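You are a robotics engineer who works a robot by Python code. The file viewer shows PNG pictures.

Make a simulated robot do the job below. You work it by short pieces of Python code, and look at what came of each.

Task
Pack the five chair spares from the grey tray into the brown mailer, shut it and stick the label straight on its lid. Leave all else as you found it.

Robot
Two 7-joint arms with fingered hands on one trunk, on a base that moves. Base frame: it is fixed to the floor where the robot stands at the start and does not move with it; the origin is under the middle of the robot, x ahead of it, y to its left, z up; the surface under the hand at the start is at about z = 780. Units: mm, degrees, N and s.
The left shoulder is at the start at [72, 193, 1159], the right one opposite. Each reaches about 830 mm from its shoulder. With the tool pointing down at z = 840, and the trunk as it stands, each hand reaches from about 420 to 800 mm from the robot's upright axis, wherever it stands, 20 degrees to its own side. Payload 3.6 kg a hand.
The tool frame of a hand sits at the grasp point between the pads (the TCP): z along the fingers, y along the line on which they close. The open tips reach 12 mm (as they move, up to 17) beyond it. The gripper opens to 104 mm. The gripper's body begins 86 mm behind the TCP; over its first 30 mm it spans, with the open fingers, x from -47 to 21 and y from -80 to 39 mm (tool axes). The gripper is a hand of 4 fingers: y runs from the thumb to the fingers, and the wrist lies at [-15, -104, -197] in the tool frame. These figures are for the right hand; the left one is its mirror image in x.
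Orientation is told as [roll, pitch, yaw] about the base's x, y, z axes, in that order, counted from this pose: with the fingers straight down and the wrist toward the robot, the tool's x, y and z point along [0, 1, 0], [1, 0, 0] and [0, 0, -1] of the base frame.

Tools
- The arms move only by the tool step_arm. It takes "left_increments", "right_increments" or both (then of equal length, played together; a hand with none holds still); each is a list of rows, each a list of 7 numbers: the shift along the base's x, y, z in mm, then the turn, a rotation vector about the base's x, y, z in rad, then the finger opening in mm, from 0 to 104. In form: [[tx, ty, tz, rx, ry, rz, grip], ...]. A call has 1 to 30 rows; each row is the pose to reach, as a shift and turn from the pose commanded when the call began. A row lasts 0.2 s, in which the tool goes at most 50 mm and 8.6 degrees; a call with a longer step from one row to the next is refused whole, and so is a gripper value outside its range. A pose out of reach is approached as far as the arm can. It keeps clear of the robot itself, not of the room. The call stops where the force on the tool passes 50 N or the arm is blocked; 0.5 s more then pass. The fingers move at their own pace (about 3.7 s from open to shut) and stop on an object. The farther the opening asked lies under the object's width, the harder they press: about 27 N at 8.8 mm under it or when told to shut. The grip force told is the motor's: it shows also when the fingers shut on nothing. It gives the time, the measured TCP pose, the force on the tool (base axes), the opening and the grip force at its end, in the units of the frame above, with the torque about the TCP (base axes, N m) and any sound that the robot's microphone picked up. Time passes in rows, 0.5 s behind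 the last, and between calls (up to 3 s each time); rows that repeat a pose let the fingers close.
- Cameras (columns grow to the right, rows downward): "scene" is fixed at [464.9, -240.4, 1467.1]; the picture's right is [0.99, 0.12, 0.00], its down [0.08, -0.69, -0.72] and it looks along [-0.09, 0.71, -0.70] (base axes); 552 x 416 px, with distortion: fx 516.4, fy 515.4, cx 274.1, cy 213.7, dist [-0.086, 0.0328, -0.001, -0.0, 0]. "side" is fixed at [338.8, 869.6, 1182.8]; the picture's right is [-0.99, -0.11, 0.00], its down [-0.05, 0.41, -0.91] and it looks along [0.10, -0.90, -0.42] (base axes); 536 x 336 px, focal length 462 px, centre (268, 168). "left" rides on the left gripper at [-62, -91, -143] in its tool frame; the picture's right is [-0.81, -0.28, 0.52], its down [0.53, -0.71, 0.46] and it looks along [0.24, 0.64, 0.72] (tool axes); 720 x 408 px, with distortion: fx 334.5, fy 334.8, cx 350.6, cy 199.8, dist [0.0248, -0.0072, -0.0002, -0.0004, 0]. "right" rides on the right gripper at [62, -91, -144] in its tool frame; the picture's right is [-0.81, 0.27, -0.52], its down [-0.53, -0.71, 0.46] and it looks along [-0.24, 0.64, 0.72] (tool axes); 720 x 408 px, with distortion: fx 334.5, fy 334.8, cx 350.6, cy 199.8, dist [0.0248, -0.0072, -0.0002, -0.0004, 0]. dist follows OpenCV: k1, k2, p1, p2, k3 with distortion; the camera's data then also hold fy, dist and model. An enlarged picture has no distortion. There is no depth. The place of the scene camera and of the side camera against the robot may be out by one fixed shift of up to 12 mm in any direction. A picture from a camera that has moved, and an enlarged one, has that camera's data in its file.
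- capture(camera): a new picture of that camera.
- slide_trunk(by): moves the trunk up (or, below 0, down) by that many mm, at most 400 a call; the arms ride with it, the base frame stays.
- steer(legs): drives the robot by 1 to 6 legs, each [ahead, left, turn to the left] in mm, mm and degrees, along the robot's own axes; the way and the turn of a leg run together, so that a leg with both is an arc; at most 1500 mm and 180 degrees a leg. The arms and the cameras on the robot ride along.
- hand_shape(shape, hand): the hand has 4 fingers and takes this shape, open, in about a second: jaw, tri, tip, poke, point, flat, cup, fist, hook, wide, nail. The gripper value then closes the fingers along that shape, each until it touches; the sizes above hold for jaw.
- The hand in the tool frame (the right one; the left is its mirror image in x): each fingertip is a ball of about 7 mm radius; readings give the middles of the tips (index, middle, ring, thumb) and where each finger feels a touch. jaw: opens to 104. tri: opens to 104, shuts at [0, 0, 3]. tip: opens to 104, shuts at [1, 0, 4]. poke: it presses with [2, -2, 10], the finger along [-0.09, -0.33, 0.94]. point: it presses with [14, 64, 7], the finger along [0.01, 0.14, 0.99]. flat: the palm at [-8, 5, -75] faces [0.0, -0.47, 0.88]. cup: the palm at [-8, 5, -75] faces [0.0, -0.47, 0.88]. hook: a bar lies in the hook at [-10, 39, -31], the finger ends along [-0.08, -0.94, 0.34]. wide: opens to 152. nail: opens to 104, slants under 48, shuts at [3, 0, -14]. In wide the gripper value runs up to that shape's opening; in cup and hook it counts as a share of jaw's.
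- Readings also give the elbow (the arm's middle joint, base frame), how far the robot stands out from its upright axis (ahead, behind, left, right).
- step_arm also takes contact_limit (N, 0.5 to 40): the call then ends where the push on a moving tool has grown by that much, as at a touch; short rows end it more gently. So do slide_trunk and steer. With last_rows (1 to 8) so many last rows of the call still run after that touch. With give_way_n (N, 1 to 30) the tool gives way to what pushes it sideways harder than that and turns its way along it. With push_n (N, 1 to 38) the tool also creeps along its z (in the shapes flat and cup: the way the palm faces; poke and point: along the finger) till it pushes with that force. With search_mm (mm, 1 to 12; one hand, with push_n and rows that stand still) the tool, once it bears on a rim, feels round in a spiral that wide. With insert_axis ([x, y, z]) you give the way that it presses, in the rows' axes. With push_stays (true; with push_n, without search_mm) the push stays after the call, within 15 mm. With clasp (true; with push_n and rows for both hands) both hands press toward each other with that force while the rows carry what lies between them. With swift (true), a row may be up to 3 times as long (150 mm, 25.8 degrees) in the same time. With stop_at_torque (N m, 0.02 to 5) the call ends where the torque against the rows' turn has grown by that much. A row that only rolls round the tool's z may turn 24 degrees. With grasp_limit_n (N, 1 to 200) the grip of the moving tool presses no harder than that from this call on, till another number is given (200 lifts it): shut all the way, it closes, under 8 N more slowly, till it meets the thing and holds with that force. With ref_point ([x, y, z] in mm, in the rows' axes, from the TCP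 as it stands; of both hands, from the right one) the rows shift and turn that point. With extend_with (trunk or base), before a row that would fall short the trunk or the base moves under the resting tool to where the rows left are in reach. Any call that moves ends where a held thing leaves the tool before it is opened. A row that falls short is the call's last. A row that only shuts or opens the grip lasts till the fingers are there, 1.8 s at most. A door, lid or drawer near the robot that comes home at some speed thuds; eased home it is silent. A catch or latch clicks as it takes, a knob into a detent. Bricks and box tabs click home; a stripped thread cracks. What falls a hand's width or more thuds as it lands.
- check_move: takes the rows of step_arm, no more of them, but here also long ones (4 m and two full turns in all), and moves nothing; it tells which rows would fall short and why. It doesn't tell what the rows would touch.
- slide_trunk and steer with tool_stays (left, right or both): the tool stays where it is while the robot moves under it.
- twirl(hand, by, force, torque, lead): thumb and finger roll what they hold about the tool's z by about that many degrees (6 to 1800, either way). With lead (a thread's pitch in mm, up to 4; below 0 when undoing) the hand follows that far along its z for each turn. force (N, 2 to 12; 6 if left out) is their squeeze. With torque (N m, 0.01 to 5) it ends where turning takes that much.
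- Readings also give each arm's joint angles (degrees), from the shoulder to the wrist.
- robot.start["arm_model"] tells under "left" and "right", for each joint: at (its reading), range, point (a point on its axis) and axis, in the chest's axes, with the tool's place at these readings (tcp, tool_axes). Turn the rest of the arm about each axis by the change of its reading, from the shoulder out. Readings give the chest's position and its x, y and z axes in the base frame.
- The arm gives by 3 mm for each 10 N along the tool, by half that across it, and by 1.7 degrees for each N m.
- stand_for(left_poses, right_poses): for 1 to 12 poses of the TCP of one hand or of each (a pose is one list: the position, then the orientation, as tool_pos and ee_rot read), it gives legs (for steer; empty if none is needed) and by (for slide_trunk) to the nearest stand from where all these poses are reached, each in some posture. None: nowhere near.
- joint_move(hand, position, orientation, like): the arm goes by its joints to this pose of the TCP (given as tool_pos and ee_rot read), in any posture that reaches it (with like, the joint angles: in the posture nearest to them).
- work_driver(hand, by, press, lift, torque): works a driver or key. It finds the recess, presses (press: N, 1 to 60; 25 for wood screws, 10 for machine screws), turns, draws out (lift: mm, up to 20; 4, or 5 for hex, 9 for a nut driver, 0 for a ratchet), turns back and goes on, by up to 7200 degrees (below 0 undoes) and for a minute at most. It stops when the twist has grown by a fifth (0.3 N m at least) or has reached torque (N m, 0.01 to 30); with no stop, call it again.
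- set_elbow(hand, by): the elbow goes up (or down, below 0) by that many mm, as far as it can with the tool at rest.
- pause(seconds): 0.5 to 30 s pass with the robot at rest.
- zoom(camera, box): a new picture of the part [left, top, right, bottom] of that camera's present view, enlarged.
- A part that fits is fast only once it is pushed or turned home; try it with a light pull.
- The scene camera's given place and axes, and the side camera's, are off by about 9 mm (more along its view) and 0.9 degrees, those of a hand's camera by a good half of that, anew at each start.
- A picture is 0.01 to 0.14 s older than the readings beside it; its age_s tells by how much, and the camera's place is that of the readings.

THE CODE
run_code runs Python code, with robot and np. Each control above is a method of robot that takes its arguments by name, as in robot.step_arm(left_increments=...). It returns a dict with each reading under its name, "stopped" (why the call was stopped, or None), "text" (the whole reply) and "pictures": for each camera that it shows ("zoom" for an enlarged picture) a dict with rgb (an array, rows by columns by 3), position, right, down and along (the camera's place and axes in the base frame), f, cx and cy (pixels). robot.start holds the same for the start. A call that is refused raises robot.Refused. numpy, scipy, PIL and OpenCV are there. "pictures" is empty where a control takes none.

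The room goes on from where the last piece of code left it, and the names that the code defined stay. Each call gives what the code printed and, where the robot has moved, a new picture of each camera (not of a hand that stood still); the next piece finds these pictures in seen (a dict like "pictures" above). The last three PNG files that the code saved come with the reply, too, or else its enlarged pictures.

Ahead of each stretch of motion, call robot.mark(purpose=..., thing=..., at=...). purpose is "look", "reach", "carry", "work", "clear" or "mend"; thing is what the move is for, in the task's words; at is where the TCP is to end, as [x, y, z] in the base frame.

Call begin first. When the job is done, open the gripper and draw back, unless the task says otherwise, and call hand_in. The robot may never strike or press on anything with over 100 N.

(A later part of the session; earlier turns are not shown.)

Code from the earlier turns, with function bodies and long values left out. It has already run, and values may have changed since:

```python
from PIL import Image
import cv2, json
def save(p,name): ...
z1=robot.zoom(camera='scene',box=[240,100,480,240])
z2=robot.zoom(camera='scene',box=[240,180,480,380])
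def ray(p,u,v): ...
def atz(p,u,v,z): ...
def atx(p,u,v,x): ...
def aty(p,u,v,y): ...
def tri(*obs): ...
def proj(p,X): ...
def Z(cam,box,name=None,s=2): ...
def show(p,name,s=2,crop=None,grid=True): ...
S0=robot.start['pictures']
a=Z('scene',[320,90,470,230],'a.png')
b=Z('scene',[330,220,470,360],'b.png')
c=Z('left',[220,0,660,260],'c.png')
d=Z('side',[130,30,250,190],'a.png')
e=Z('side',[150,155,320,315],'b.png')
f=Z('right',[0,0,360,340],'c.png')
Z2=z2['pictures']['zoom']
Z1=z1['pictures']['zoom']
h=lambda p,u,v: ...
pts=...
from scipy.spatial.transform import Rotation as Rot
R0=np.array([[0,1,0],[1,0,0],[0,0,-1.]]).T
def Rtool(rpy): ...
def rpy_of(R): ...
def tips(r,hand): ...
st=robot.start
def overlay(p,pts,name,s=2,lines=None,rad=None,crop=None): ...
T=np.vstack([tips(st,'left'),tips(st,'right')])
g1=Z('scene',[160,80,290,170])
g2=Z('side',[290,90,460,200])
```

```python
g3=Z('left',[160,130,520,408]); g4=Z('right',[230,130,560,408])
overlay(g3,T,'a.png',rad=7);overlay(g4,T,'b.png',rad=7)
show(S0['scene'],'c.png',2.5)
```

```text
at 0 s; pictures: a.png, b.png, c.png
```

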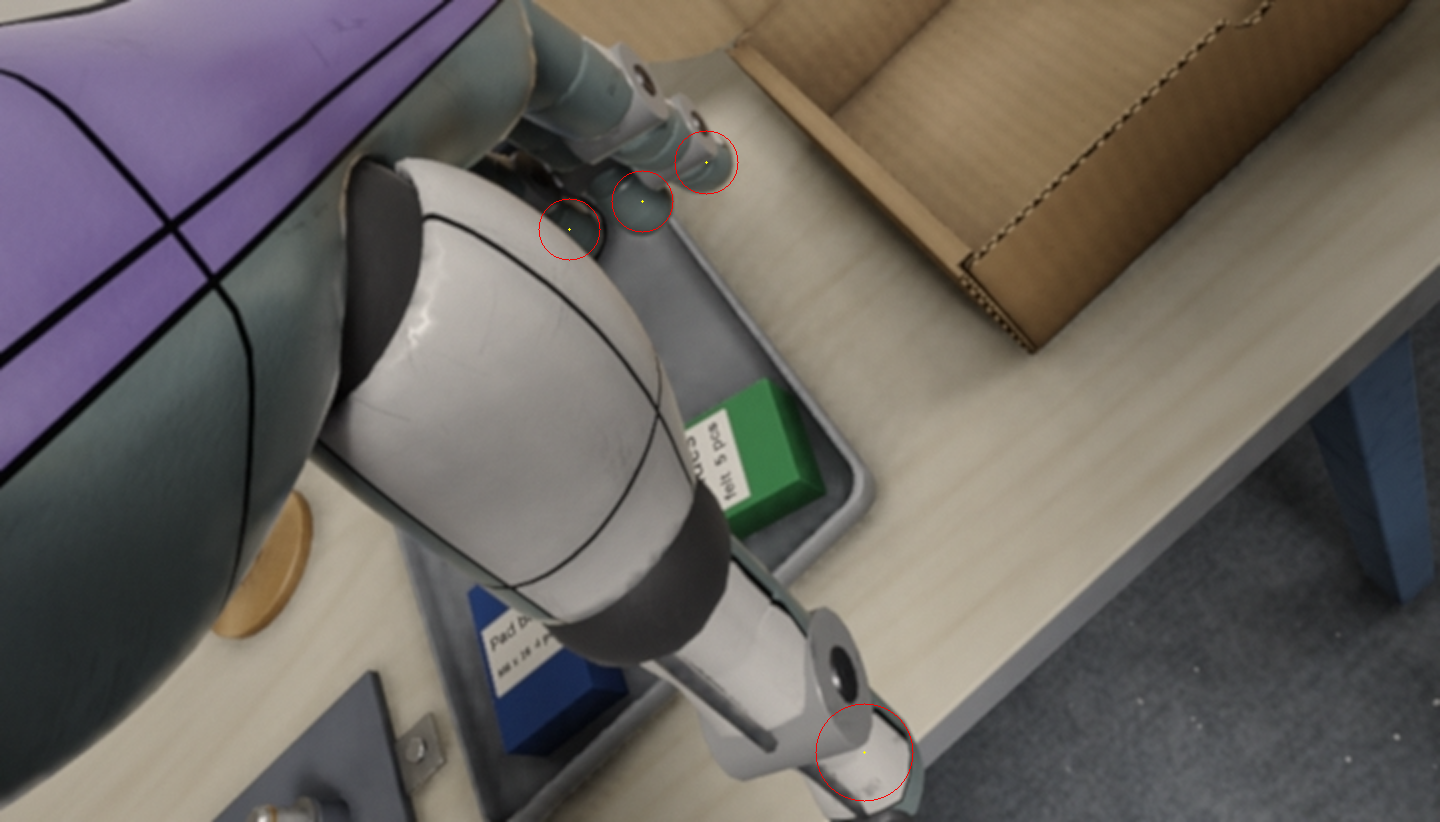

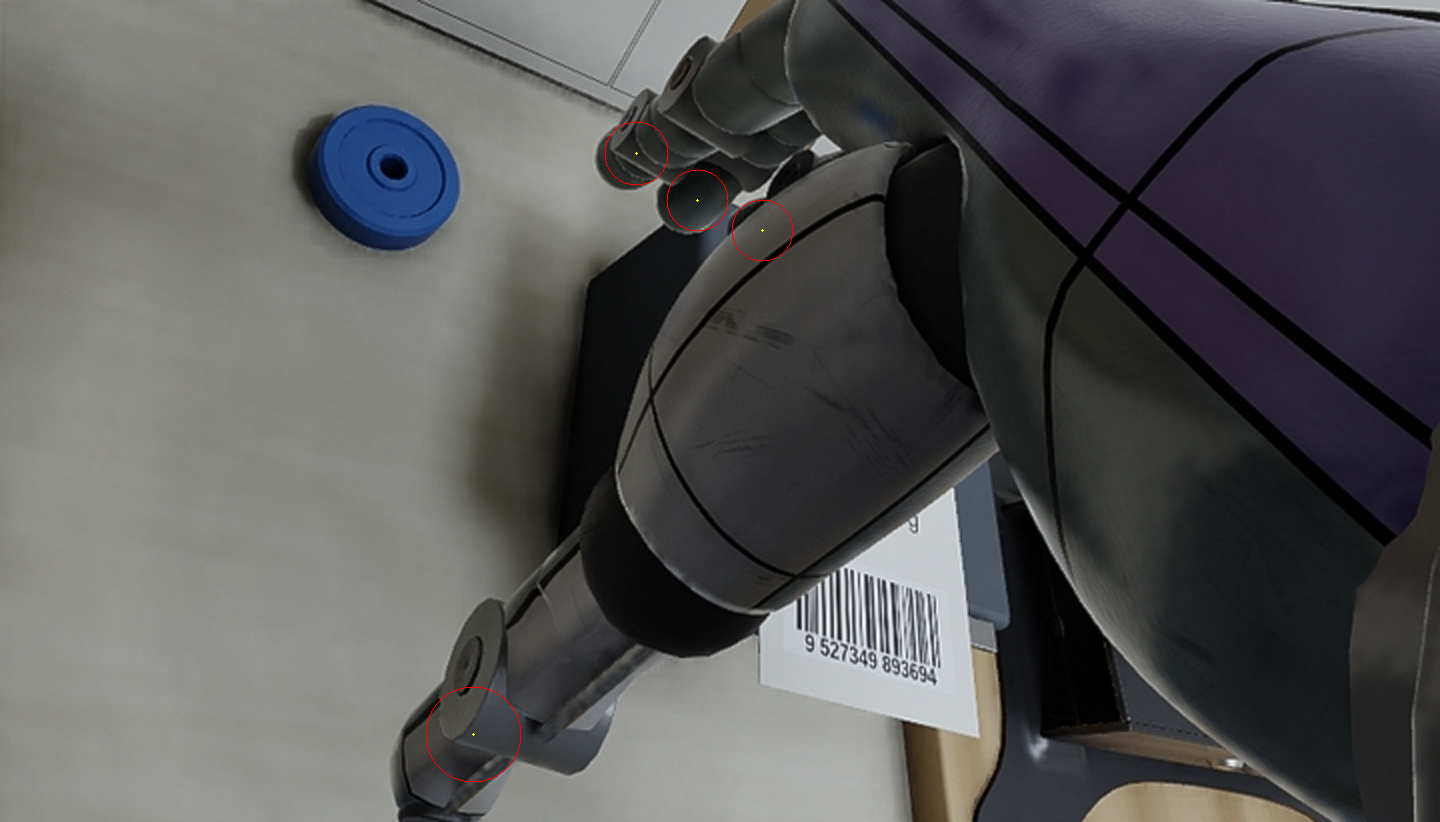

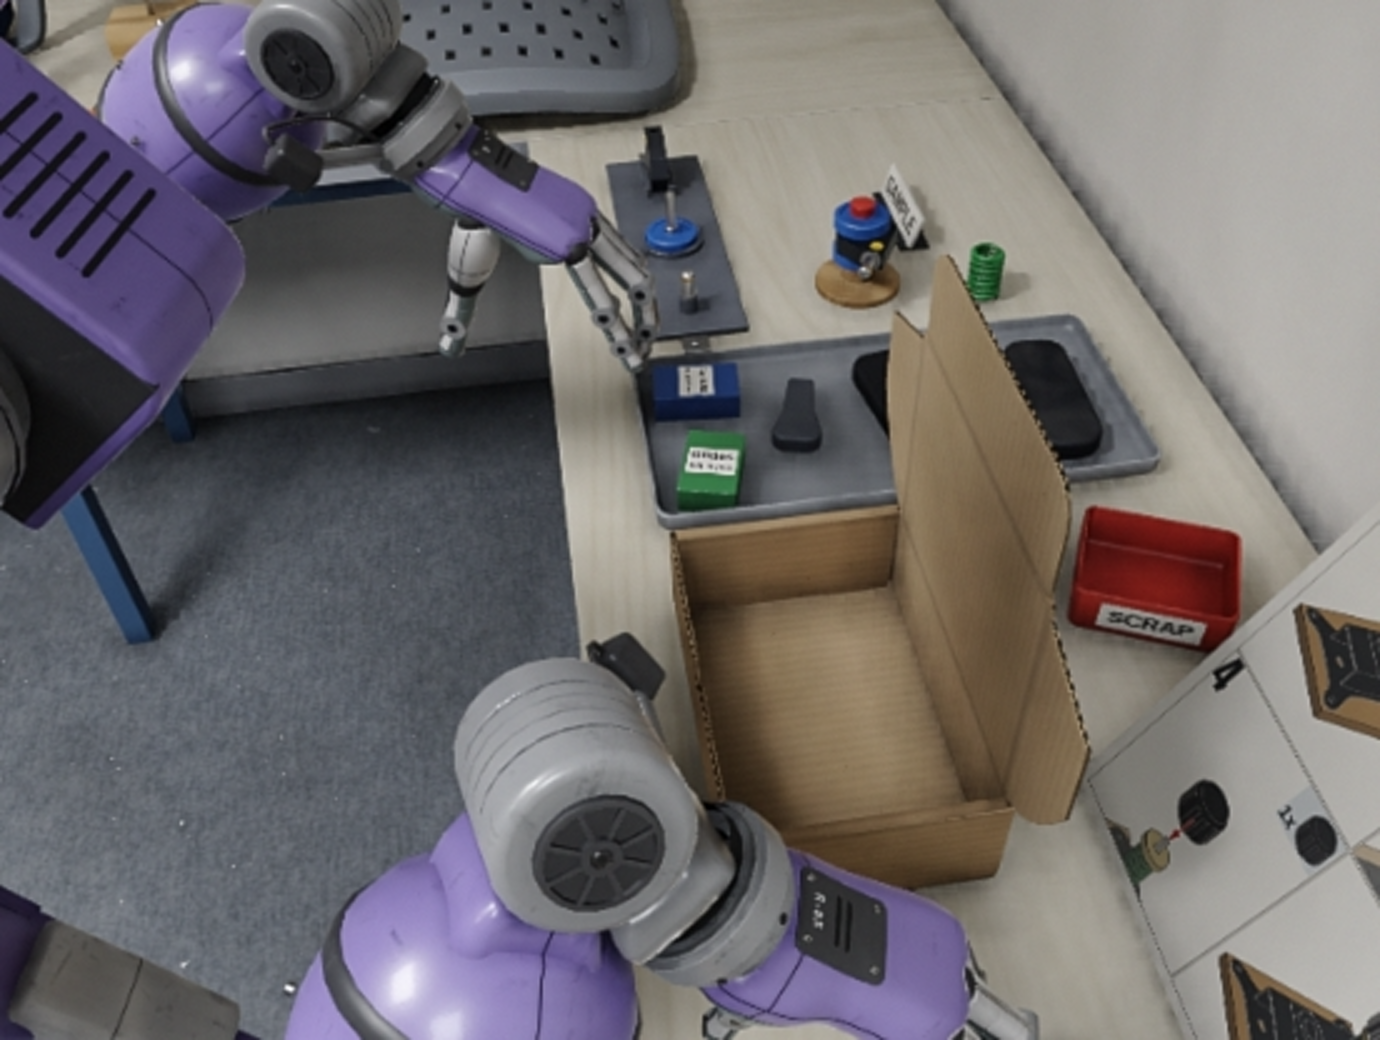

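```python
from scipy.optimize import least_squares
ta=Z('scene',[250,125,360,215]); tb=Z('scene',[335,95,475,200]); tc=Z('side',[170,80,280,170])
CAMS=['scene','side','left','right']
for p_,n in [(a,'scene'),(b,'scene'),(c,'left'),(d,'side'),(e,'side'),(f,'right'),(g1,'scene'),(g2,'side'),(g3,'left'),(g4,'right'),(ta,'scene'),(tb,'scene'),(tc,'side'),(Z1,'scene'),(Z2,'scene')]: p_['cam']=n
for n in CAMS: S0[n]['cam']=n
CORR={n:np.zeros(6) for n in CAMS}
def fix(p,corr=None,cam=None):
    if p.get('fixed'): p=p['raw']
    cr=(corr or CORR)[cam or p['cam']]
    R=np.array([p['right'],p['down'],p['along']],float).T
    R2=R@Rot.from_rotvec(np.radians(cr[3:])).as_matrix()
    q=dict(p); q['position']=np.array(p['position'])+R@cr[:3]; q['right'],q['down'],q['along']=R2.T
    q['cam']=cam or p['cam']; q['fixed']=True; p['cam']=q['cam']; q['raw']=p
    return q
free={
'FLt':[h(c,668,692),h(e,812,386),h(ta,206,812)],
'FRt':[h(c,1316,84),h(e,680,50)],
'BLt':[h(c,418,463),h(e,266,436),h(ta,1055,708)],
'BRt':[h(b,582,610),h(f,374,172)],
'FLb':[h(c,745,786),h(e,803,585)],
'FRb':[h(c,1298,262),h(f,88,795)],
'BRb':[h(b,540,770),h(f,362,322)],
'lidL':[h(c,165,130),h(a,402,259),h(d,408,436)],
'lidR':[h(b,668,125),h(d,446,250)],
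'flapLtip':[h(a,328,211),h(e,215,125)],
'flapRtip':[h(b,757,475),h(d,457,262)],
'flapRlow':[h(b,708,638),h(f,612,82)],
'inBL':[h(b,290,85),h(c,527,531)][:1],
'gr1':[h(ta,235,657),h(g3,802,480)],
'gr2':[h(ta,452,672),h(g3,766,378)],
'grl1':[h(ta,264,589),h(g3,750,497)],
'grl2':[h(ta,446,601),h(g3,724,408)],
'bl1':[h(ta,147,201),h(g3,507,753)],
'bl2':[h(ta,453,187),h(g3,469,590)],
'bll1':[h(ta,238,204),h(g3,497,697)],
'bll2':[h(ta,362,198),h(g3,481,632)],
'bolt':[h(ta,305,105),h(g3,415,748)],
'jig':[h(ta,499,54),h(g3,372,672)],
'lab1':[h(tc,722,328),h(g4,760,683)],
'lab2':[h(tc,707,250),h(g4,979,737)],
}
del free['inBL']
known=[(T[3],h(g1,183,530)),(T[0],h(g1,795,588)),(T[3],h(g2,893,485)),(T[2],h(g2,202,508)),
 (T[4],h(d,622,333)),(T[7],h(d,875,338)),
 (T[0],h(g3,704,163)),(T[1],h(g3,640,203)),(T[4],h(g4,628,158)),(T[5],h(g4,691,202))]
zfix={'FLb':780,'FRb':780,'BRb':780}
def bundle(verbose=True):
    keys=list(free)
    X0=np.array([tri(*[(fix(o[0]),o[1],o[2]) for o in free[k]])[0] for k in keys])
    def res(x,rep=False):
        corr={n:x[6*i:6*i+6] for i,n in enumerate(CAMS)}
        X=dict(zip(keys,x[24:-1].reshape(-1,3))); zt=x[-1]
        r=[];cache={}
        def F(p):
            if id(p) not in cache: cache[id(p)]=fix(p,corr)
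            return cache[id(p)]
        def er(P,o):
            q=F(o[0]); dd=(P-q['position'])@q['along']
            return (proj(q,P)[0]-o[1:])*dd/q['f']
        for k in keys:
            ee=[er(X[k],o) for o in free[k]]
            r+= [v/1.0 for v in ee]
            if rep: print(k,X[k],[round(float(np.linalg.norm(v)),1) for v in ee])
            if k in zfix: r.append([(X[k][2]-zt-(zfix[k]-780))/1.0])
        for P,o in known:
            v=er(P,o); r.append(v/0.8)
            if rep: print('known',P,o[0]['cam'],v)
        for grp in samez:
            zs=np.array([X[k][2] for k in grp]); r.append((zs-zs.mean())/0.7)
        for n in CAMS:
            s=(9,0.7) if n in('scene','side') else (3,0.35)
            r.append(corr[n][:3]/s[0]); r.append(corr[n][3:]/s[1])
        r.append([(zt-780)/ztsig])
        return np.concatenate([np.ravel(v) for v in r])
    x0=np.concatenate([np.concatenate([CORR[n] for n in CAMS]),X0.ravel(),[780]])
    s=least_squares(res,x0,loss='soft_l1',f_scale=1.5)
    for i,n in enumerate(CAMS): CORR[n]=s.x[6*i:6*i+6]
    if verbose: res(s.x,True)
    print({n:np.round(CORR[n],2).tolist() for n in CAMS},'table',s.x[-1])
    return dict(zip(keys,s.x[24:-1].reshape(-1,3)))
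samez=[['FLt','FRt','BLt','BRt'],['gr1','gr2','grl1','grl2'],['bl1','bl2','bll1','bll2'],['lab1','lab2'],['lidL','lidR'],['flapLtip','flapRtip']]
ztsig=4
XB=bundle()
```

```text
FLt [349.3 374.6 856.5] [2.0, 0.9, 0.5]
FRt [414.2 137.2 856.1] [0.8, 0.6]
BLt [502.7 418.3 856.2] [0.7, 0.4, 0.4]
BRt [569.7 177.7 856.2] [0.5, 0.4]
FLb [349.5 375.5 782.3] [0.5, 0.6]
FRb [416.1 136.  782.6] [0.2, 0.1]
BRb [570.8 178.1 782.5] [0.2, 0.3]
lidL [ 505.7  405.4 1010.1] [0.1, 0.6, 1.5]
lidR [ 563.8  193.5 1008.1] [0.7, 4.6]
flapLtip [488.8 467.5 981.1] [0.2, 0.3]
flapRtip [581.7 127.7 980.9] [0.3, 0.3]
flapRlow [582.9 128.9 921.8] [0.1, 0.1]
gr1 [339.6 469.8 806.7] [0.7, 0.8]
gr2 [384.7 470.  806.8] [0.2, 0.2]
grl1 [343.3 491.5 806.8] [0.1, 0.2]
grl2 [381.9 491.1 807. ] [0.4, 0.5]
bl1 [300.  619.3 807.4] [0.1, 0.1]
bl2 [369.1 630.6 807.5] [0.2, 0.1]
bll1 [321.  620.7 807.4] [0.5, 0.5]
bll2 [348.9 625.6 807.4] [0.5, 0.5]
bolt [327.8 686.8 786.9] [0.1, 0.1]
jig [371.8 714.9 784.1] [0.4, 0.4]
lab1 [482.3 -87.7 854.8] [0.2, 0.1]
lab2 [ 498.4 -162.5  854.7] [0.2, 0.1]
known [210.2 402.9 983.3] scene [-0. -1.]
known [327.4 396.  981.4] scene [-0.5  0.6]
known [210.2 402.9 983.3] side [0.6 0.1]
known [330.  430.5 985.7] side [-0.4 -0.3]
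known [543.8  15.6 917.6] side [-0.1  0.5]
known [426.4   8.7 917.5] side [-0.   0.3]
known [327.4 396.  981.4] left [ 0.4 -0.2]
known [328.6 413.3 981.5] left [ 0.3 -0.5]
known [543.8  15.6 917.6] right [ 0.  -0.7]
known [543.8  -2.3 916.5] right [-0.1  0.1]
{'scene': [-10.65, -3.74, 1.47, -0.66, -1.27, 0.75], 'side': [4.7, -5.96, 3.63, 0.08, -0.17, -0.15], 'left': [1.27, -0.86, 1.28, -0.22, -0.34, -0.25], 'right': [1.28, -0.71, 4.03, -0.06, 0.14, -0.26]} table 782.4116789064242
at 0 s; pictures: 018_zoom.png, 019_zoom.png, 020_zoom.png
```

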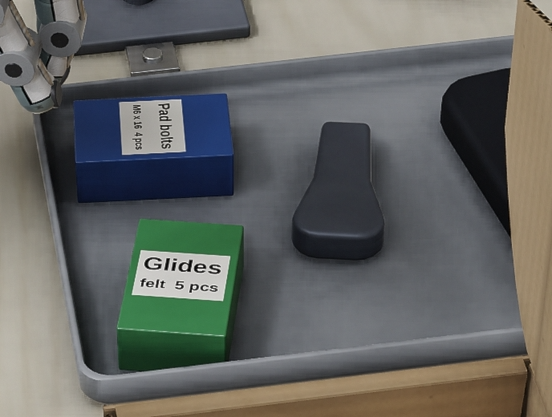

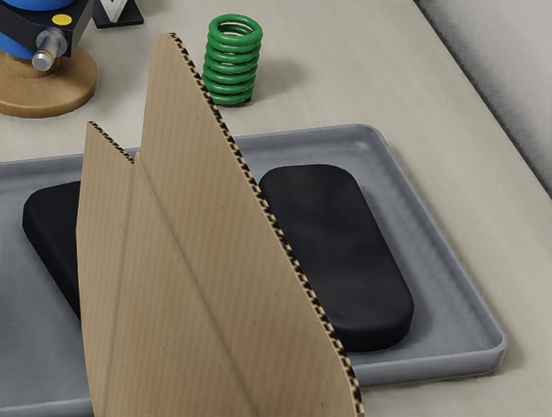

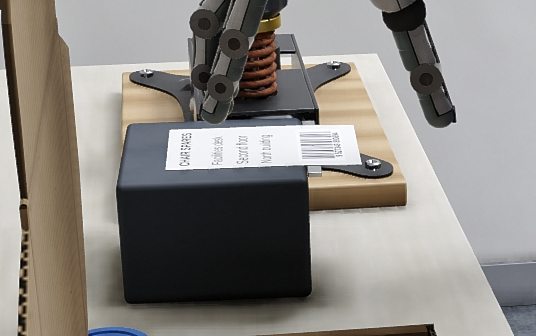

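```python
def hz(p,u,v,z,s=2): return atz(fix(p),(u+.5)/s-.5,(v+.5)/s-.5,z)
print('green top',[hz(ta,*q,806.8) for q in [(235,657),(452,672),(488,452),(279,437)]])
print('green bottom', hz(ta,238,742,784),hz(ta,238,742,782))
print('blue top',[hz(ta,*q,807.4) for q in [(150,324),(467,308),(453,187),(147,201)]])
for z in (780,782,784):print('blue bottom', hz(ta,156,405,z),hz(ta,467,389,z))
print('lever top',[hz(ta,*q,797) for q in [(648,245),(738,246),(742,362),(628,360),(586,440),(767,445),(610,468),(740,474)]])
print('lever bottom',[hz(ta,*q,783) for q in [(615,513),(735,518)]])
for z in (800,805):
  print('pad2 top',z,[hz(tb,*q,z) for q in [(517,365),(560,333),(650,328),(705,348),(826,600),(800,640),(740,655),(675,655)]])
  print('pad1 top',z,[hz(tb,*q,z) for q in [(160,362),(80,378),(48,410),(160,590)]])
print('pad2 bot',[hz(tb,*q,783) for q in [(700,701),(760,698),(815,665)]])
print('pad1 bot',[hz(tb,*q,783) for q in [(47,455),(160,640)]])
print('tray rim',[hz(ta,*q,795) for q in [(165,745),(68,230),(1040,657),(1025,72)]],[hz(tb,*q,795) for q in [(1012,690),(745,250)]])
print('tray bot',hz(ta,200,806,781),hz(tb,980,748,781))
print('label',[hz(tc,*q,854.7) for q in [(722,328),(707,250),(339,259),(331,340)]])
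print('disp top',[hz(tc,*q,853) for q in [(617,362),(604,238),(254,248),(234,375)]])
print('disp bot',[hz(tc,*q,781) for q in [(622,592),(250,606)]])
BC=(XB['FLt']+XB['FRt']+XB['BLt']+XB['BRt'])/4
print(BC)
for k1,k2 in [('FLt','BLt'),('FRt','BRt'),('FRt','FLt'),('BRt','BLt'),('FRb','FLb'),('FRb','BRb')]:
    v=XB[k2]-XB[k1];print(k1,k2,np.linalg.norm(v),np.degrees(np.arctan2(v[1],v[0])))
byaw=15.45
RB=Rot.from_euler('z',byaw,degrees=True).as_matrix(); B0=np.array([BC[0],BC[1],0])
tob=lambda X:(np.array(X)-B0)@RB
fromb=lambda X:np.array(X,float)@RB.T+B0
for k in XB: print(k,tob(XB[k]))
print('table edge',[hz(S0['scene'],u,v,781,2.5) for u,v in [(541,270),(580,655)]])
```

```text
green top [array([340.1, 470.2, 806.8]), array([384.8, 470.2, 806.8]), array([385.6, 539.7, 806.8]), array([340.4, 540.3, 806.8])]
green bottom [340.3 468.8 784. ] [339.9 470.9 782. ]
blue top [array([307.2, 575.1, 807.4]), array([376.4, 587.5, 807.4]), array([368.9, 630.9, 807.4]), array([300.1, 619.1, 807.4])]
blue bottom [306.7 580.2 780. ] [376.  592.6 780. ]
blue bottom [307.1 577.8 782. ] [376.2 590.2 782. ]
blue bottom [307.6 575.4 784. ] [376.5 587.8 784. ]
lever top [array([413.9, 627.2, 797. ]), array([434.3, 628.8, 797. ]), array([437.6, 587.3, 797. ]), array([412.4, 585.6, 797. ]), array([405.4, 557.3, 797. ]), array([444.6, 559.5, 797. ]), array([411.3, 548.5, 797. ]), array([439.3, 549.3, 797. ])]
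lever bottom [array([412.6, 550. , 783. ]), array([438.7, 550.9, 783. ])]
pad2 top 800 [array([594.5, 680. , 800. ]), array([607. , 696.1, 800. ]), array([631.9, 700.8, 800. ]), array([646.3, 692.8, 800. ]), array([668.4, 586. , 800. ]), array([660.3, 569.2, 800. ]), array([644.7, 561.8, 800. ]), array([628.4, 560.2, 800. ])]
pad1 top 800 [array([496.8, 672.2, 800. ]), array([475. , 662.8, 800. ]), array([466.8, 647.4, 800. ]), array([498.4, 573.3, 800. ])]
pad2 top 805 [array([593.5, 673.2, 805. ]), array([605.9, 689.1, 805. ]), array([630.6, 693.8, 805. ]), array([644.9, 685.8, 805. ]), array([666.8, 579.8, 805. ]), array([658.7, 563.2, 805. ]), array([643.3, 555.8, 805. ]), array([627.1, 554.2, 805. ])]
pad1 top 805 [array([496.5, 665.4, 805. ]), array([474.9, 656. , 805. ]), array([466.7, 640.8, 805. ]), array([498. , 567.3, 805. ])]
pad2 bot [array([637.9, 562.8, 783. ]), array([653.2, 565.5, 783. ]), array([668.4, 580. , 783. ])]
pad1 bot [array([467.5, 649.4, 783. ]), array([499.8, 573.4, 783. ])]
tray rim [array([327.3, 455.1, 795. ]), array([280.7, 622.6, 795. ]), array([504.2, 499.6, 795. ]), array([498.1, 704.7, 795. ])] [array([712.8, 560.8, 795. ]), array([662.8, 748.4, 795. ])]
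tray bot [334.5 452.2 781. ] [707.2 553.8 781. ]
label [array([482.5, -88.4, 854.7]), array([ 498.3, -161.8,  854.7]), array([ 610.6, -139.5,  854.7]), array([594. , -64.7, 854.7])]
disp top [array([508.8, -60.2, 853. ]), array([ 533.6, -175.6,  853. ]), array([ 641.5, -152.5,  853. ]), array([615.2, -36.8, 853. ])]
disp bot [array([509.3, -60. , 781. ]), array([615.9, -37.2, 781. ])]
[459.  276.9 856.3]
FLt BLt 159.52547093409603 15.900577857430477
FRt BRt 160.7679710277289 14.59244603133278
FRt FLt 246.0358637040823 105.28914302184594
BRt BLt 249.6958458048205 105.57364237407323
FRb FLb 248.53955024497972 105.52496077327227
FRb BRb 160.36489669909216 15.21842243318239
FLt [-79.7 123.3 856.5]
FRt [ -80.4 -122.7  856.1]
BLt [ 79.8 124.6 856.2]
BRt [  80.3 -125.1  856.2]
FLb [-79.2 124.1 782.3]
FRb [ -78.9 -124.4  782.6]
BRb [  81.5 -125.1  782.5]
lidL [  79.3  111.4 1010.1]
lidR [  78.8 -108.3 1008.1]
flapLtip [ 79.5 175.8 981.1]
flapRtip [  78.5 -176.5  980.9]
flapRlow [  80.  -175.7  921.8]
gr1 [-63.7 217.7 806.7]
gr2 [-20.2 205.9 806.8]
grl1 [-54.4 237.6 806.8]
grl2 [-17.3 227.  807. ]
bl1 [-62.  372.3 807.4]
bl2 [  7.6 364.8 807.5]
bll1 [-41.4 368.1 807.4]
bll2 [-13.2 365.4 807.4]
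bolt [-17.3 430.  786.9]
jig [ 32.6 445.4 784.1]
lab1 [ -74.7 -357.7  854.8]
lab2 [ -79.1 -434.1  854.7]
table edge [array([162.9, 795.6, 781. ]), array([290.4, 323.4, 781. ])]
at 0 s; pictures: none, as the robot has not moved
```

```python
def hp(p,u,v,n,P0,s=2):
    o,dd=ray(fix(p),(u+.5)/s-.5,(v+.5)/s-.5); n=np.array(n,float)
    return o+dd*((np.array(P0)-o)@n)/(dd@n)
def onlid(p,u,v,bx=78): return tob(hp(p,u,v,RB[:,0],fromb([bx,0,0])))
print('a',[onlid(a,*q) for q in [(402,259),(394,274),(328,211),(308,372),(314,520),(332,655),(425,100),(435,78),(450,76),(700,560),(735,650),(737,700),(345,690),(380,400),(655,830)]])
print('b',[onlid(b,*q) for q in [(662,115),(667,160),(755,475),(706,638),(660,647),(610,636),(583,615),(565,520),(640,250),(545,560),(380,120)]])
print('c',[onlid(c,*q) for q in [(165,130),(175,152),(98,330),(335,475),(420,460),(432,443),(860,20),(300,298),(172,118),(72,0),(290,0)]])
print('f',[onlid(f,*q) for q in [(612,82),(520,140),(440,165),(370,165),(325,152),(0,20)]])
print('rim c',[tob(hz(c,*q,856)) for q in [(418,463),(440,452),(668,692),(682,677),(875,15),(885,2),(1285,103),(1316,84),(945,433),(1008,376)]])
print('rim f',[tob(hz(f,*q,856)) for q in [(374,172),(337,166),(0,640),(20,680)]])
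print('floor',[tob(hz(c,*q,784.5)) for q in [(527,531),(905,165)]],tob(hz(b,290,85,784.5)))
print('board',[tob(hz(f,*q,781)) for q in [(375,168),(915,398)]], tob(hz(b,742,555,781)), tob(hz(e,105,325,781)))
print('wheel',hz(f,722,450,792),'cap',hz(e,114,420,790), 'scrap',hz(b,706,160,781))
v1=Z('left',[330,0,520,170],'a.png');v2=Z('scene',[385,240,445,335],'b.png'); v3=Z('side',[150,170,210,275],'c.png')
```

```text
a [array([  78. ,  109. , 1012.6]), array([  78. ,  113.4, 1004.8]), array([ 78. , 171.9, 984. ]), array([ 78. , 174.3, 926.6]), array([ 78. , 154.1, 887.6]), array([ 78. , 124.3, 861. ]), array([  78. ,  107.4, 1060.5]), array([  78. ,  102.6, 1069.6]), array([  78. ,   92.8, 1076.3]), array([  78. ,  -78.8, 1074.4]), array([  78. , -100.4, 1070.2]), array([  78. , -105.8, 1062.1]), array([ 78. , 109.6, 860.7]), array([ 78. , 111.7, 965.2]), array([  78. ,  -86.6, 1006. ])]
b [array([  78. , -107.8, 1010.5]), array([  78. , -114.2, 1003.8]), array([  78. , -176.3,  980.4]), array([  78. , -178. ,  925.6]), array([  78. , -163.4,  899.5]), array([  78. , -143.5,  873.1]), array([  78. , -130.1,  861.4]), array([  78. , -111.4,  873.1]), array([  78. , -113. ,  973.8]), array([  78. , -107.1,  850.3]), array([ 78. ,  37.8, 851.1])]
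c [array([  78. ,  111.4, 1010.6]), array([  78. ,  113.5, 1004.4]), array([ 78. , 168.1, 984.7]), array([ 78. , 150.3, 881.4]), array([ 78. , 123. , 857.2]), array([ 78., 115., 859.]), array([  78. , -112.1,  856.3]), array([ 78. , 115.1, 942.9]), array([  78. ,  107.6, 1011.5]), array([  78. ,  106.9, 1049.6]), array([  78. ,   60.1, 1010.1])]
f [array([  78. , -175.8,  923.4]), array([  78. , -159.2,  893.1]), array([  78. , -141.5,  872.2]), array([  78. , -124.5,  860.9]), array([  78. , -113.4,  858.5]), array([ 78. , -43.2, 855.4])]
rim c [array([ 79.1, 124.3, 856. ]), array([ 74.3, 115.3, 856. ]), array([-77.6, 122. , 856. ]), array([-77.2, 115.9, 856. ]), array([  74.1, -115.8,  856. ]), array([  75.4, -122.1,  856. ]), array([ -78.7, -114.4,  856. ]), array([ -81.2, -122.2,  856. ]), array([-79.4,  13.9, 856. ]), array([-80.3,  -9.3, 856. ])]
rim f [array([  80.9, -124.8,  856. ]), array([  77.3, -116.7,  856. ]), array([ -65.3, -115.9,  856. ]), array([ -71.5, -121.9,  856. ])]
floor [array([ 79.5, 109.9, 784.5]), array([  76. , -113.1,  784.5])] [ 78.4 113.8 784.5]
board [array([ 154.8, -102.9,  781. ]), array([ 159.2, -356.5,  781. ])] [155.1 -70.4 781. ] [154.1 -66.6 781. ]
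wheel [601.9  48.4 792. ] cap [592.5 325.9 790. ] scrap [629.3 392.8 781. ]
at 0 s; pictures: a.png, b.png, c.png
```

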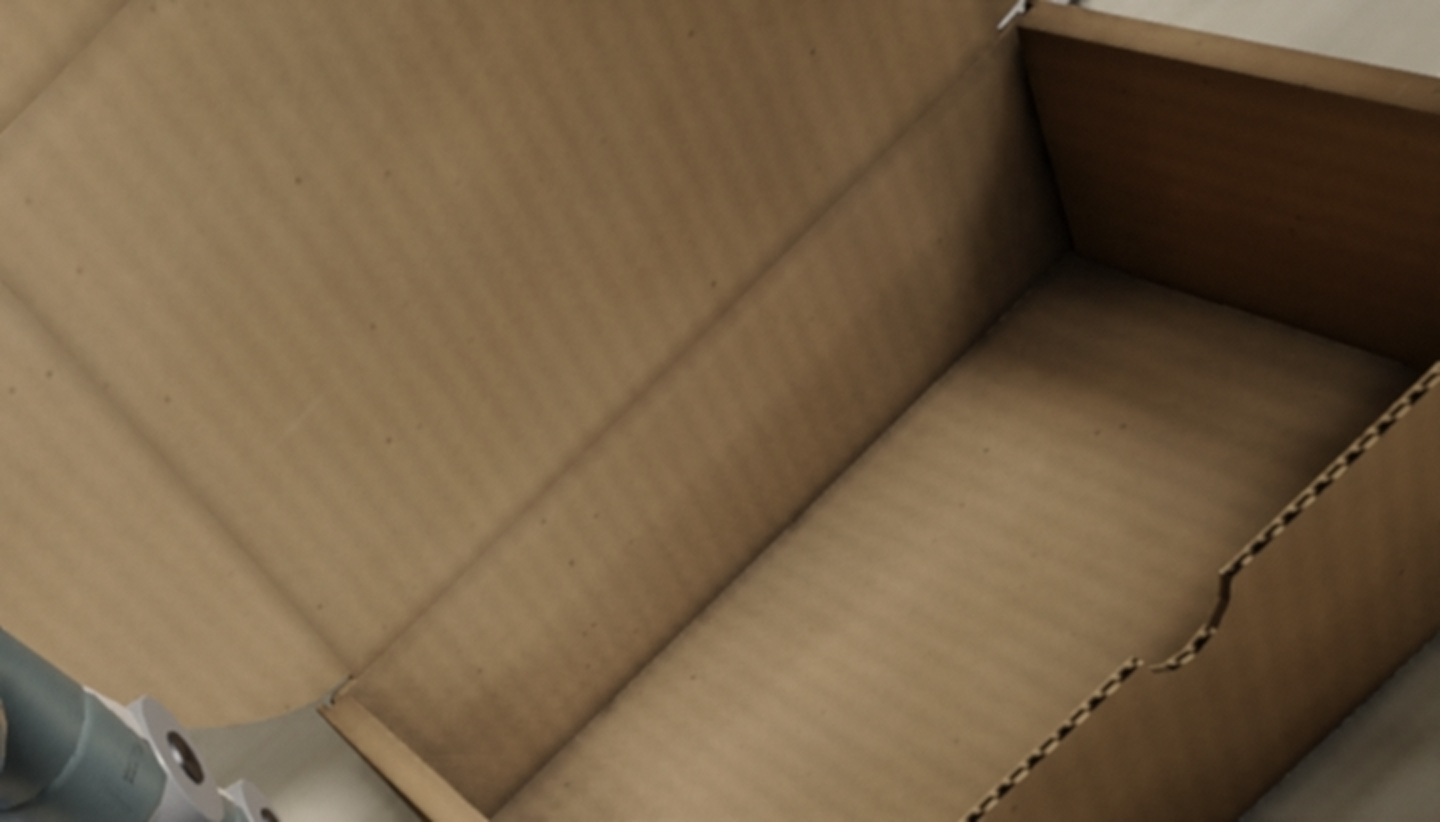

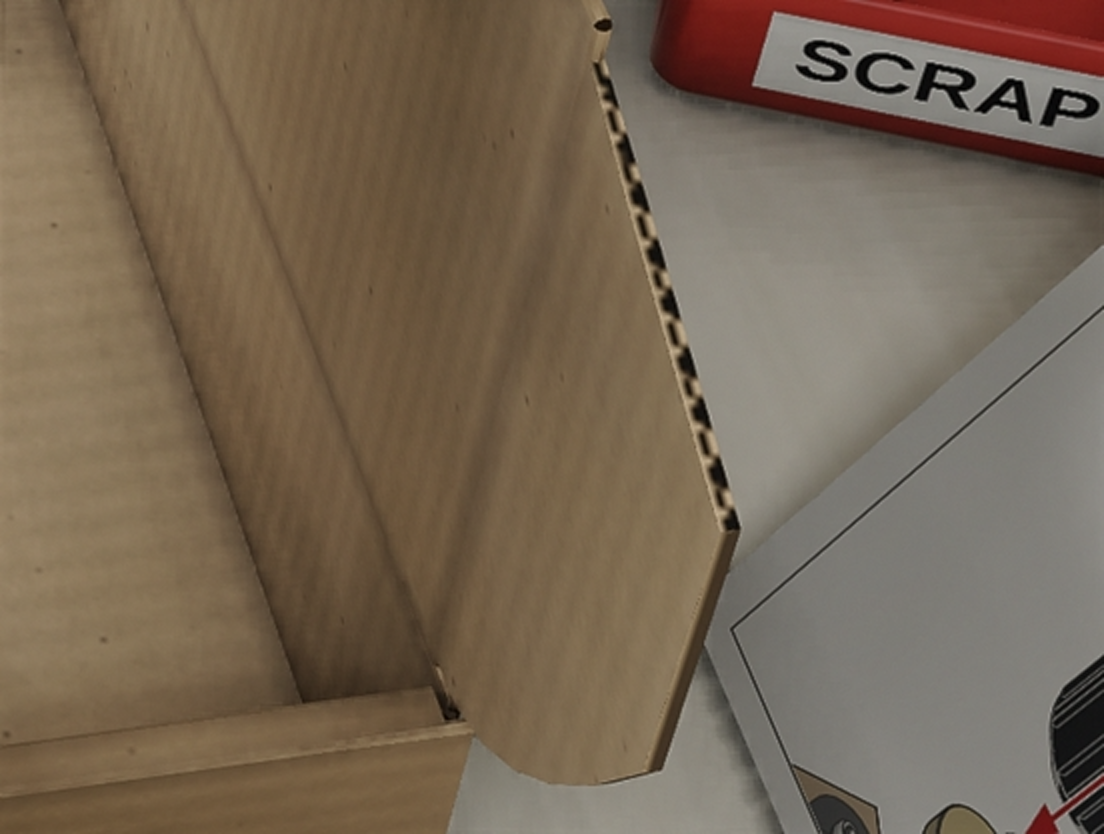

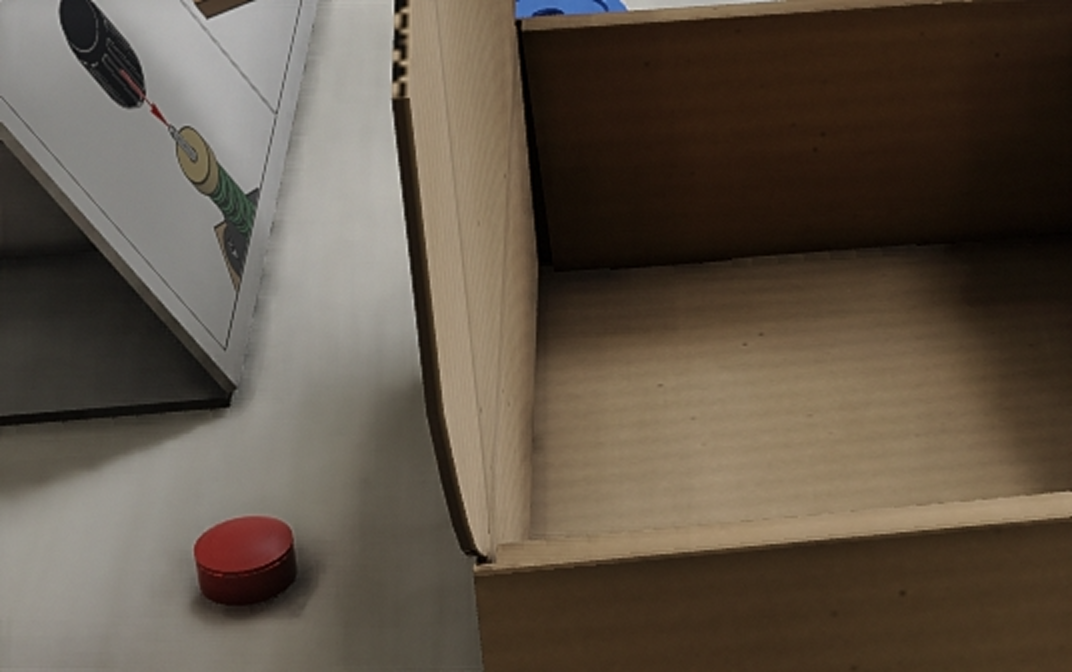

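```python
print(json.dumps(st['arm_model'],default=lambda o:np.array(o).tolist()))
Lp=[[338,603,797,0,0,-80],[362,505,797,0,0,0],[425,580,795,0,0,4],[515,615,795,0,0,22],[631,628,795,0,0,13],[631,628,900,0,0,13],
 list(fromb([5,68,798]))+[0,0,-75],list(fromb([5,-28,796]))+[0,0,15],list(fromb([5,-28,900]))+[0,0,15],list(fromb([5,68,900]))+[0,0,-75]]
Lp=[[float(x) for x in p] for p in Lp]
r=robot.stand_for(left_poses=Lp); print(r)
def row(cur_p,cur_R,p,R,g):
    return [*map(float,np.array(p)-cur_p),*map(float,Rot.from_matrix(R@cur_R.T).as_rotvec()),float(g)]
for p in Lp:
    r=robot.check_move(left_increments=[row(np.array(st['left_tool_pos']),Rtool(st['left_ee_rot']),p[:3],Rtool(p[3:]),100)])
    print(np.round(p),r['text'])
print(r)
```

```text
{"left": {"at": [-19.83, 44.85, 78.52, 143.43, 81.39, -87.43, 8.77], "range": [[-66.0, 170.0], [-23.0, 147.0], [-147.0, 147.0], [2.0, 144.0], [-164.0, 164.0], [-115.0, 115.0], [-172.0, 172.0]], "point": [[20.0, 124.6, 0.0], [20.0, 192.6, 0.0], [-2.5, 258.6, -62.4], [-42.7, 432.9, -191.1], [3.9, 447.4, -107.7], [90.9, 417.5, 65.2], [141.1, 417.5, 42.7]], "axis": [[0.0, -1.0, 0.0], [0.9407, 0.0, -0.3392], [0.2405, -0.7052, 0.667], [0.8743, -0.1411, -0.4645], [-0.4444, 0.1525, -0.8828], [-0.0623, -0.9883, -0.1393], [-0.9127, 0.0, 0.4086]], "slides": [false, false, false, false, false, false, false], "tcp": [277.7, 402.5, -57.1], "tool_axes": [[0.0, 1.0, 0.0001], [0.8756, -0.0001, 0.483], [0.483, 0.0001, -0.8756]]}, "right": {"at": [60.62, -2.49, -36.45, 117.35, -5.64, -114.48, 33.88], "range": [[-66.0, 170.0], [-23.0, 147.0], [-147.0, 147.0], [2.0, 144.0], [-164.0, 164.0], [-115.0, 115.0], [-172.0, 172.0]], "point": [[20.0, -124.6, 0.0], [20.0, -192.6, 0.0], [101.5, -188.5, -45.9], [302.5, -161.8, -132.1], [323.6, -105.9, -56.1], [310.0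, -6.6, 112.2], [360.2, -6.6, 89.7]], "axis": [[0.0, -1.0, 0.0], [-0.4905, 0.0, -0.8714], [0.8706, 0.0434, -0.4901], [0.3218, -0.8037, 0.5005], [-0.0694, 0.5072, 0.859], [0.2275, -0.8303, 0.5087], [0.9128, -0.0002, -0.4085]], "slides": [false, false, false, false, false, false, false], "tcp": [496.8, 8.4, -10.1], "tool_axes": [[0.0003, 1.0, 0.0002], [0.8756, -0.0004, 0.4831], [0.4831, 0.0001, -0.8756]]}}
{'stopped': None, 'text': 'legs: [[75.0, 150.0, 0.0]]\nby: 0.0', 'legs': [[75.0, 150.0, 0.0]], 'by': 0.0, 'pictures': {}}
[338. 603. 797.   0.   0. -80.] every row is in reach
left fingertips at the last pose, as now bent (base frame): [[343.0, 545.0, 793.0], [360.0, 547.0, 792.0], [377.0, 549.0, 796.0], [328.0, 661.0, 794.0]]
[362. 505. 797.   0.   0.   0.] every row is in reach
left fingertips at the last pose, as now bent (base frame): [[421.0, 499.0, 793.0], [421.0, 516.0, 792.0], [422.0, 533.0, 796.0], [304.0, 505.0, 794.0]]
[425. 580. 795.   0.   0.   4.] every row is in reach
left fingertips at the last pose, as now bent (base frame): [[484.0, 578.0, 791.0], [484.0, 595.0, 790.0], [483.0, 612.0, 794.0], [367.0, 576.0, 792.0]]
[515. 615. 795.   0.   0.  22.] every row is in reach
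left fingertips at the last pose, as now bent (base frame): [[572.0, 631.0, 791.0], [566.0, 648.0, 790.0], [561.0, 664.0, 794.0], [461.0, 593.0, 792.0]]
[631. 628. 795.   0.   0.  13.] left hand would fall short: row 1 (row 1: joint 1, 5 at its end (1 is at the shoulder); short by 52.0 mm and 1.0 degrees; the last pose is in reach with the trunk moved by -200.0 mm; with extend_with the robot looks for a place from which the rows are in reach)
left fingertips at the last pose, as now bent (base frame): [[689.0, 636.0, 791.0], [686.0, 652.0, 790.0], [684.0, 669.0, 794.0], [574.0, 615.0, 792.0]]
[631. 628. 900.   0.   0.  13.] left hand would fall short: row 1 (row 1: joint 1 at its end (1 is at the shoulder); short by 24.0 mm and 1.0 degrees; no clear posture reaches the last pose from here; it does with the base 100.0 mm ahead and 0.0 to the left; it does with the tool turned by [25.0, -16.0, 0.0] degrees about the base axes; with extend_with the robot looks for a place from which the rows are in reach)
left fingertips at the last pose, as now bent (base frame): [[689.0, 636.0, 896.0], [686.0, 652.0, 895.0], [684.0, 669.0, 899.0], [574.0, 615.0, 897.0]]
[446. 344. 798.   0.   0. -75.] every row is in reach
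left fingertips at the last pose, as now bent (base frame): [[456.0, 286.0, 794.0], [472.0, 290.0, 793.0], [489.0, 293.0, 797.0], [431.0, 401.0, 795.0]]
[471. 251. 796.   0.   0.  15.] left hand would fall short: row 1 (row 1: joint 4 at its end (1 is at the shoulder); short by 302.0 mm and 15.0 degrees; another posture of the arm reaches the last pose; with extend_with the robot looks for a place from which the rows are in reach)
left fingertips at the last pose, as now bent (base frame): [[529.0, 261.0, 792.0], [526.0, 278.0, 791.0], [522.0, 294.0, 795.0], [415.0, 236.0, 793.0]]
[471. 251. 900.   0.   0.  15.] left hand would fall short: row 1 (row 1: joint 4 at its end (1 is at the shoulder); short by 255.0 mm and 15.0 degrees; another posture of the arm reaches the last pose; with extend_with the robot looks for a place from which the rows are in reach)
left fingertips at the last pose, as now bent (base frame): [[529.0, 261.0, 896.0], [526.0, 278.0, 895.0], [522.0, 294.0, 899.0], [415.0, 236.0, 897.0]]
[446. 344. 900.   0.   0. -75.] every row is in reach
left fingertips at the last pose, as now bent (base frame): [[456.0, 286.0, 896.0], [472.0, 290.0, 895.0], [489.0, 293.0, 899.0], [431.0, 401.0, 897.0]]
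{'stopped': None, 'text': 'every row is in reach\nleft fingertips at the last pose, as now bent (base frame): [[456.0, 286.0, 896.0], [472.0, 290.0, 895.0], [489.0, 293.0, 899.0], [431.0, 401.0, 897.0]]', 'every row is in reach': '', 'left fingertips at the last pose, as now bent (base frame)': [[456.0, 286.0, 896.0], [472.0, 290.0, 895.0], [489.0, 293.0, 899.0], [431.0, 401.0, 897.0]], 'pictures': {}}
at 0 s; pictures: scene, side
```

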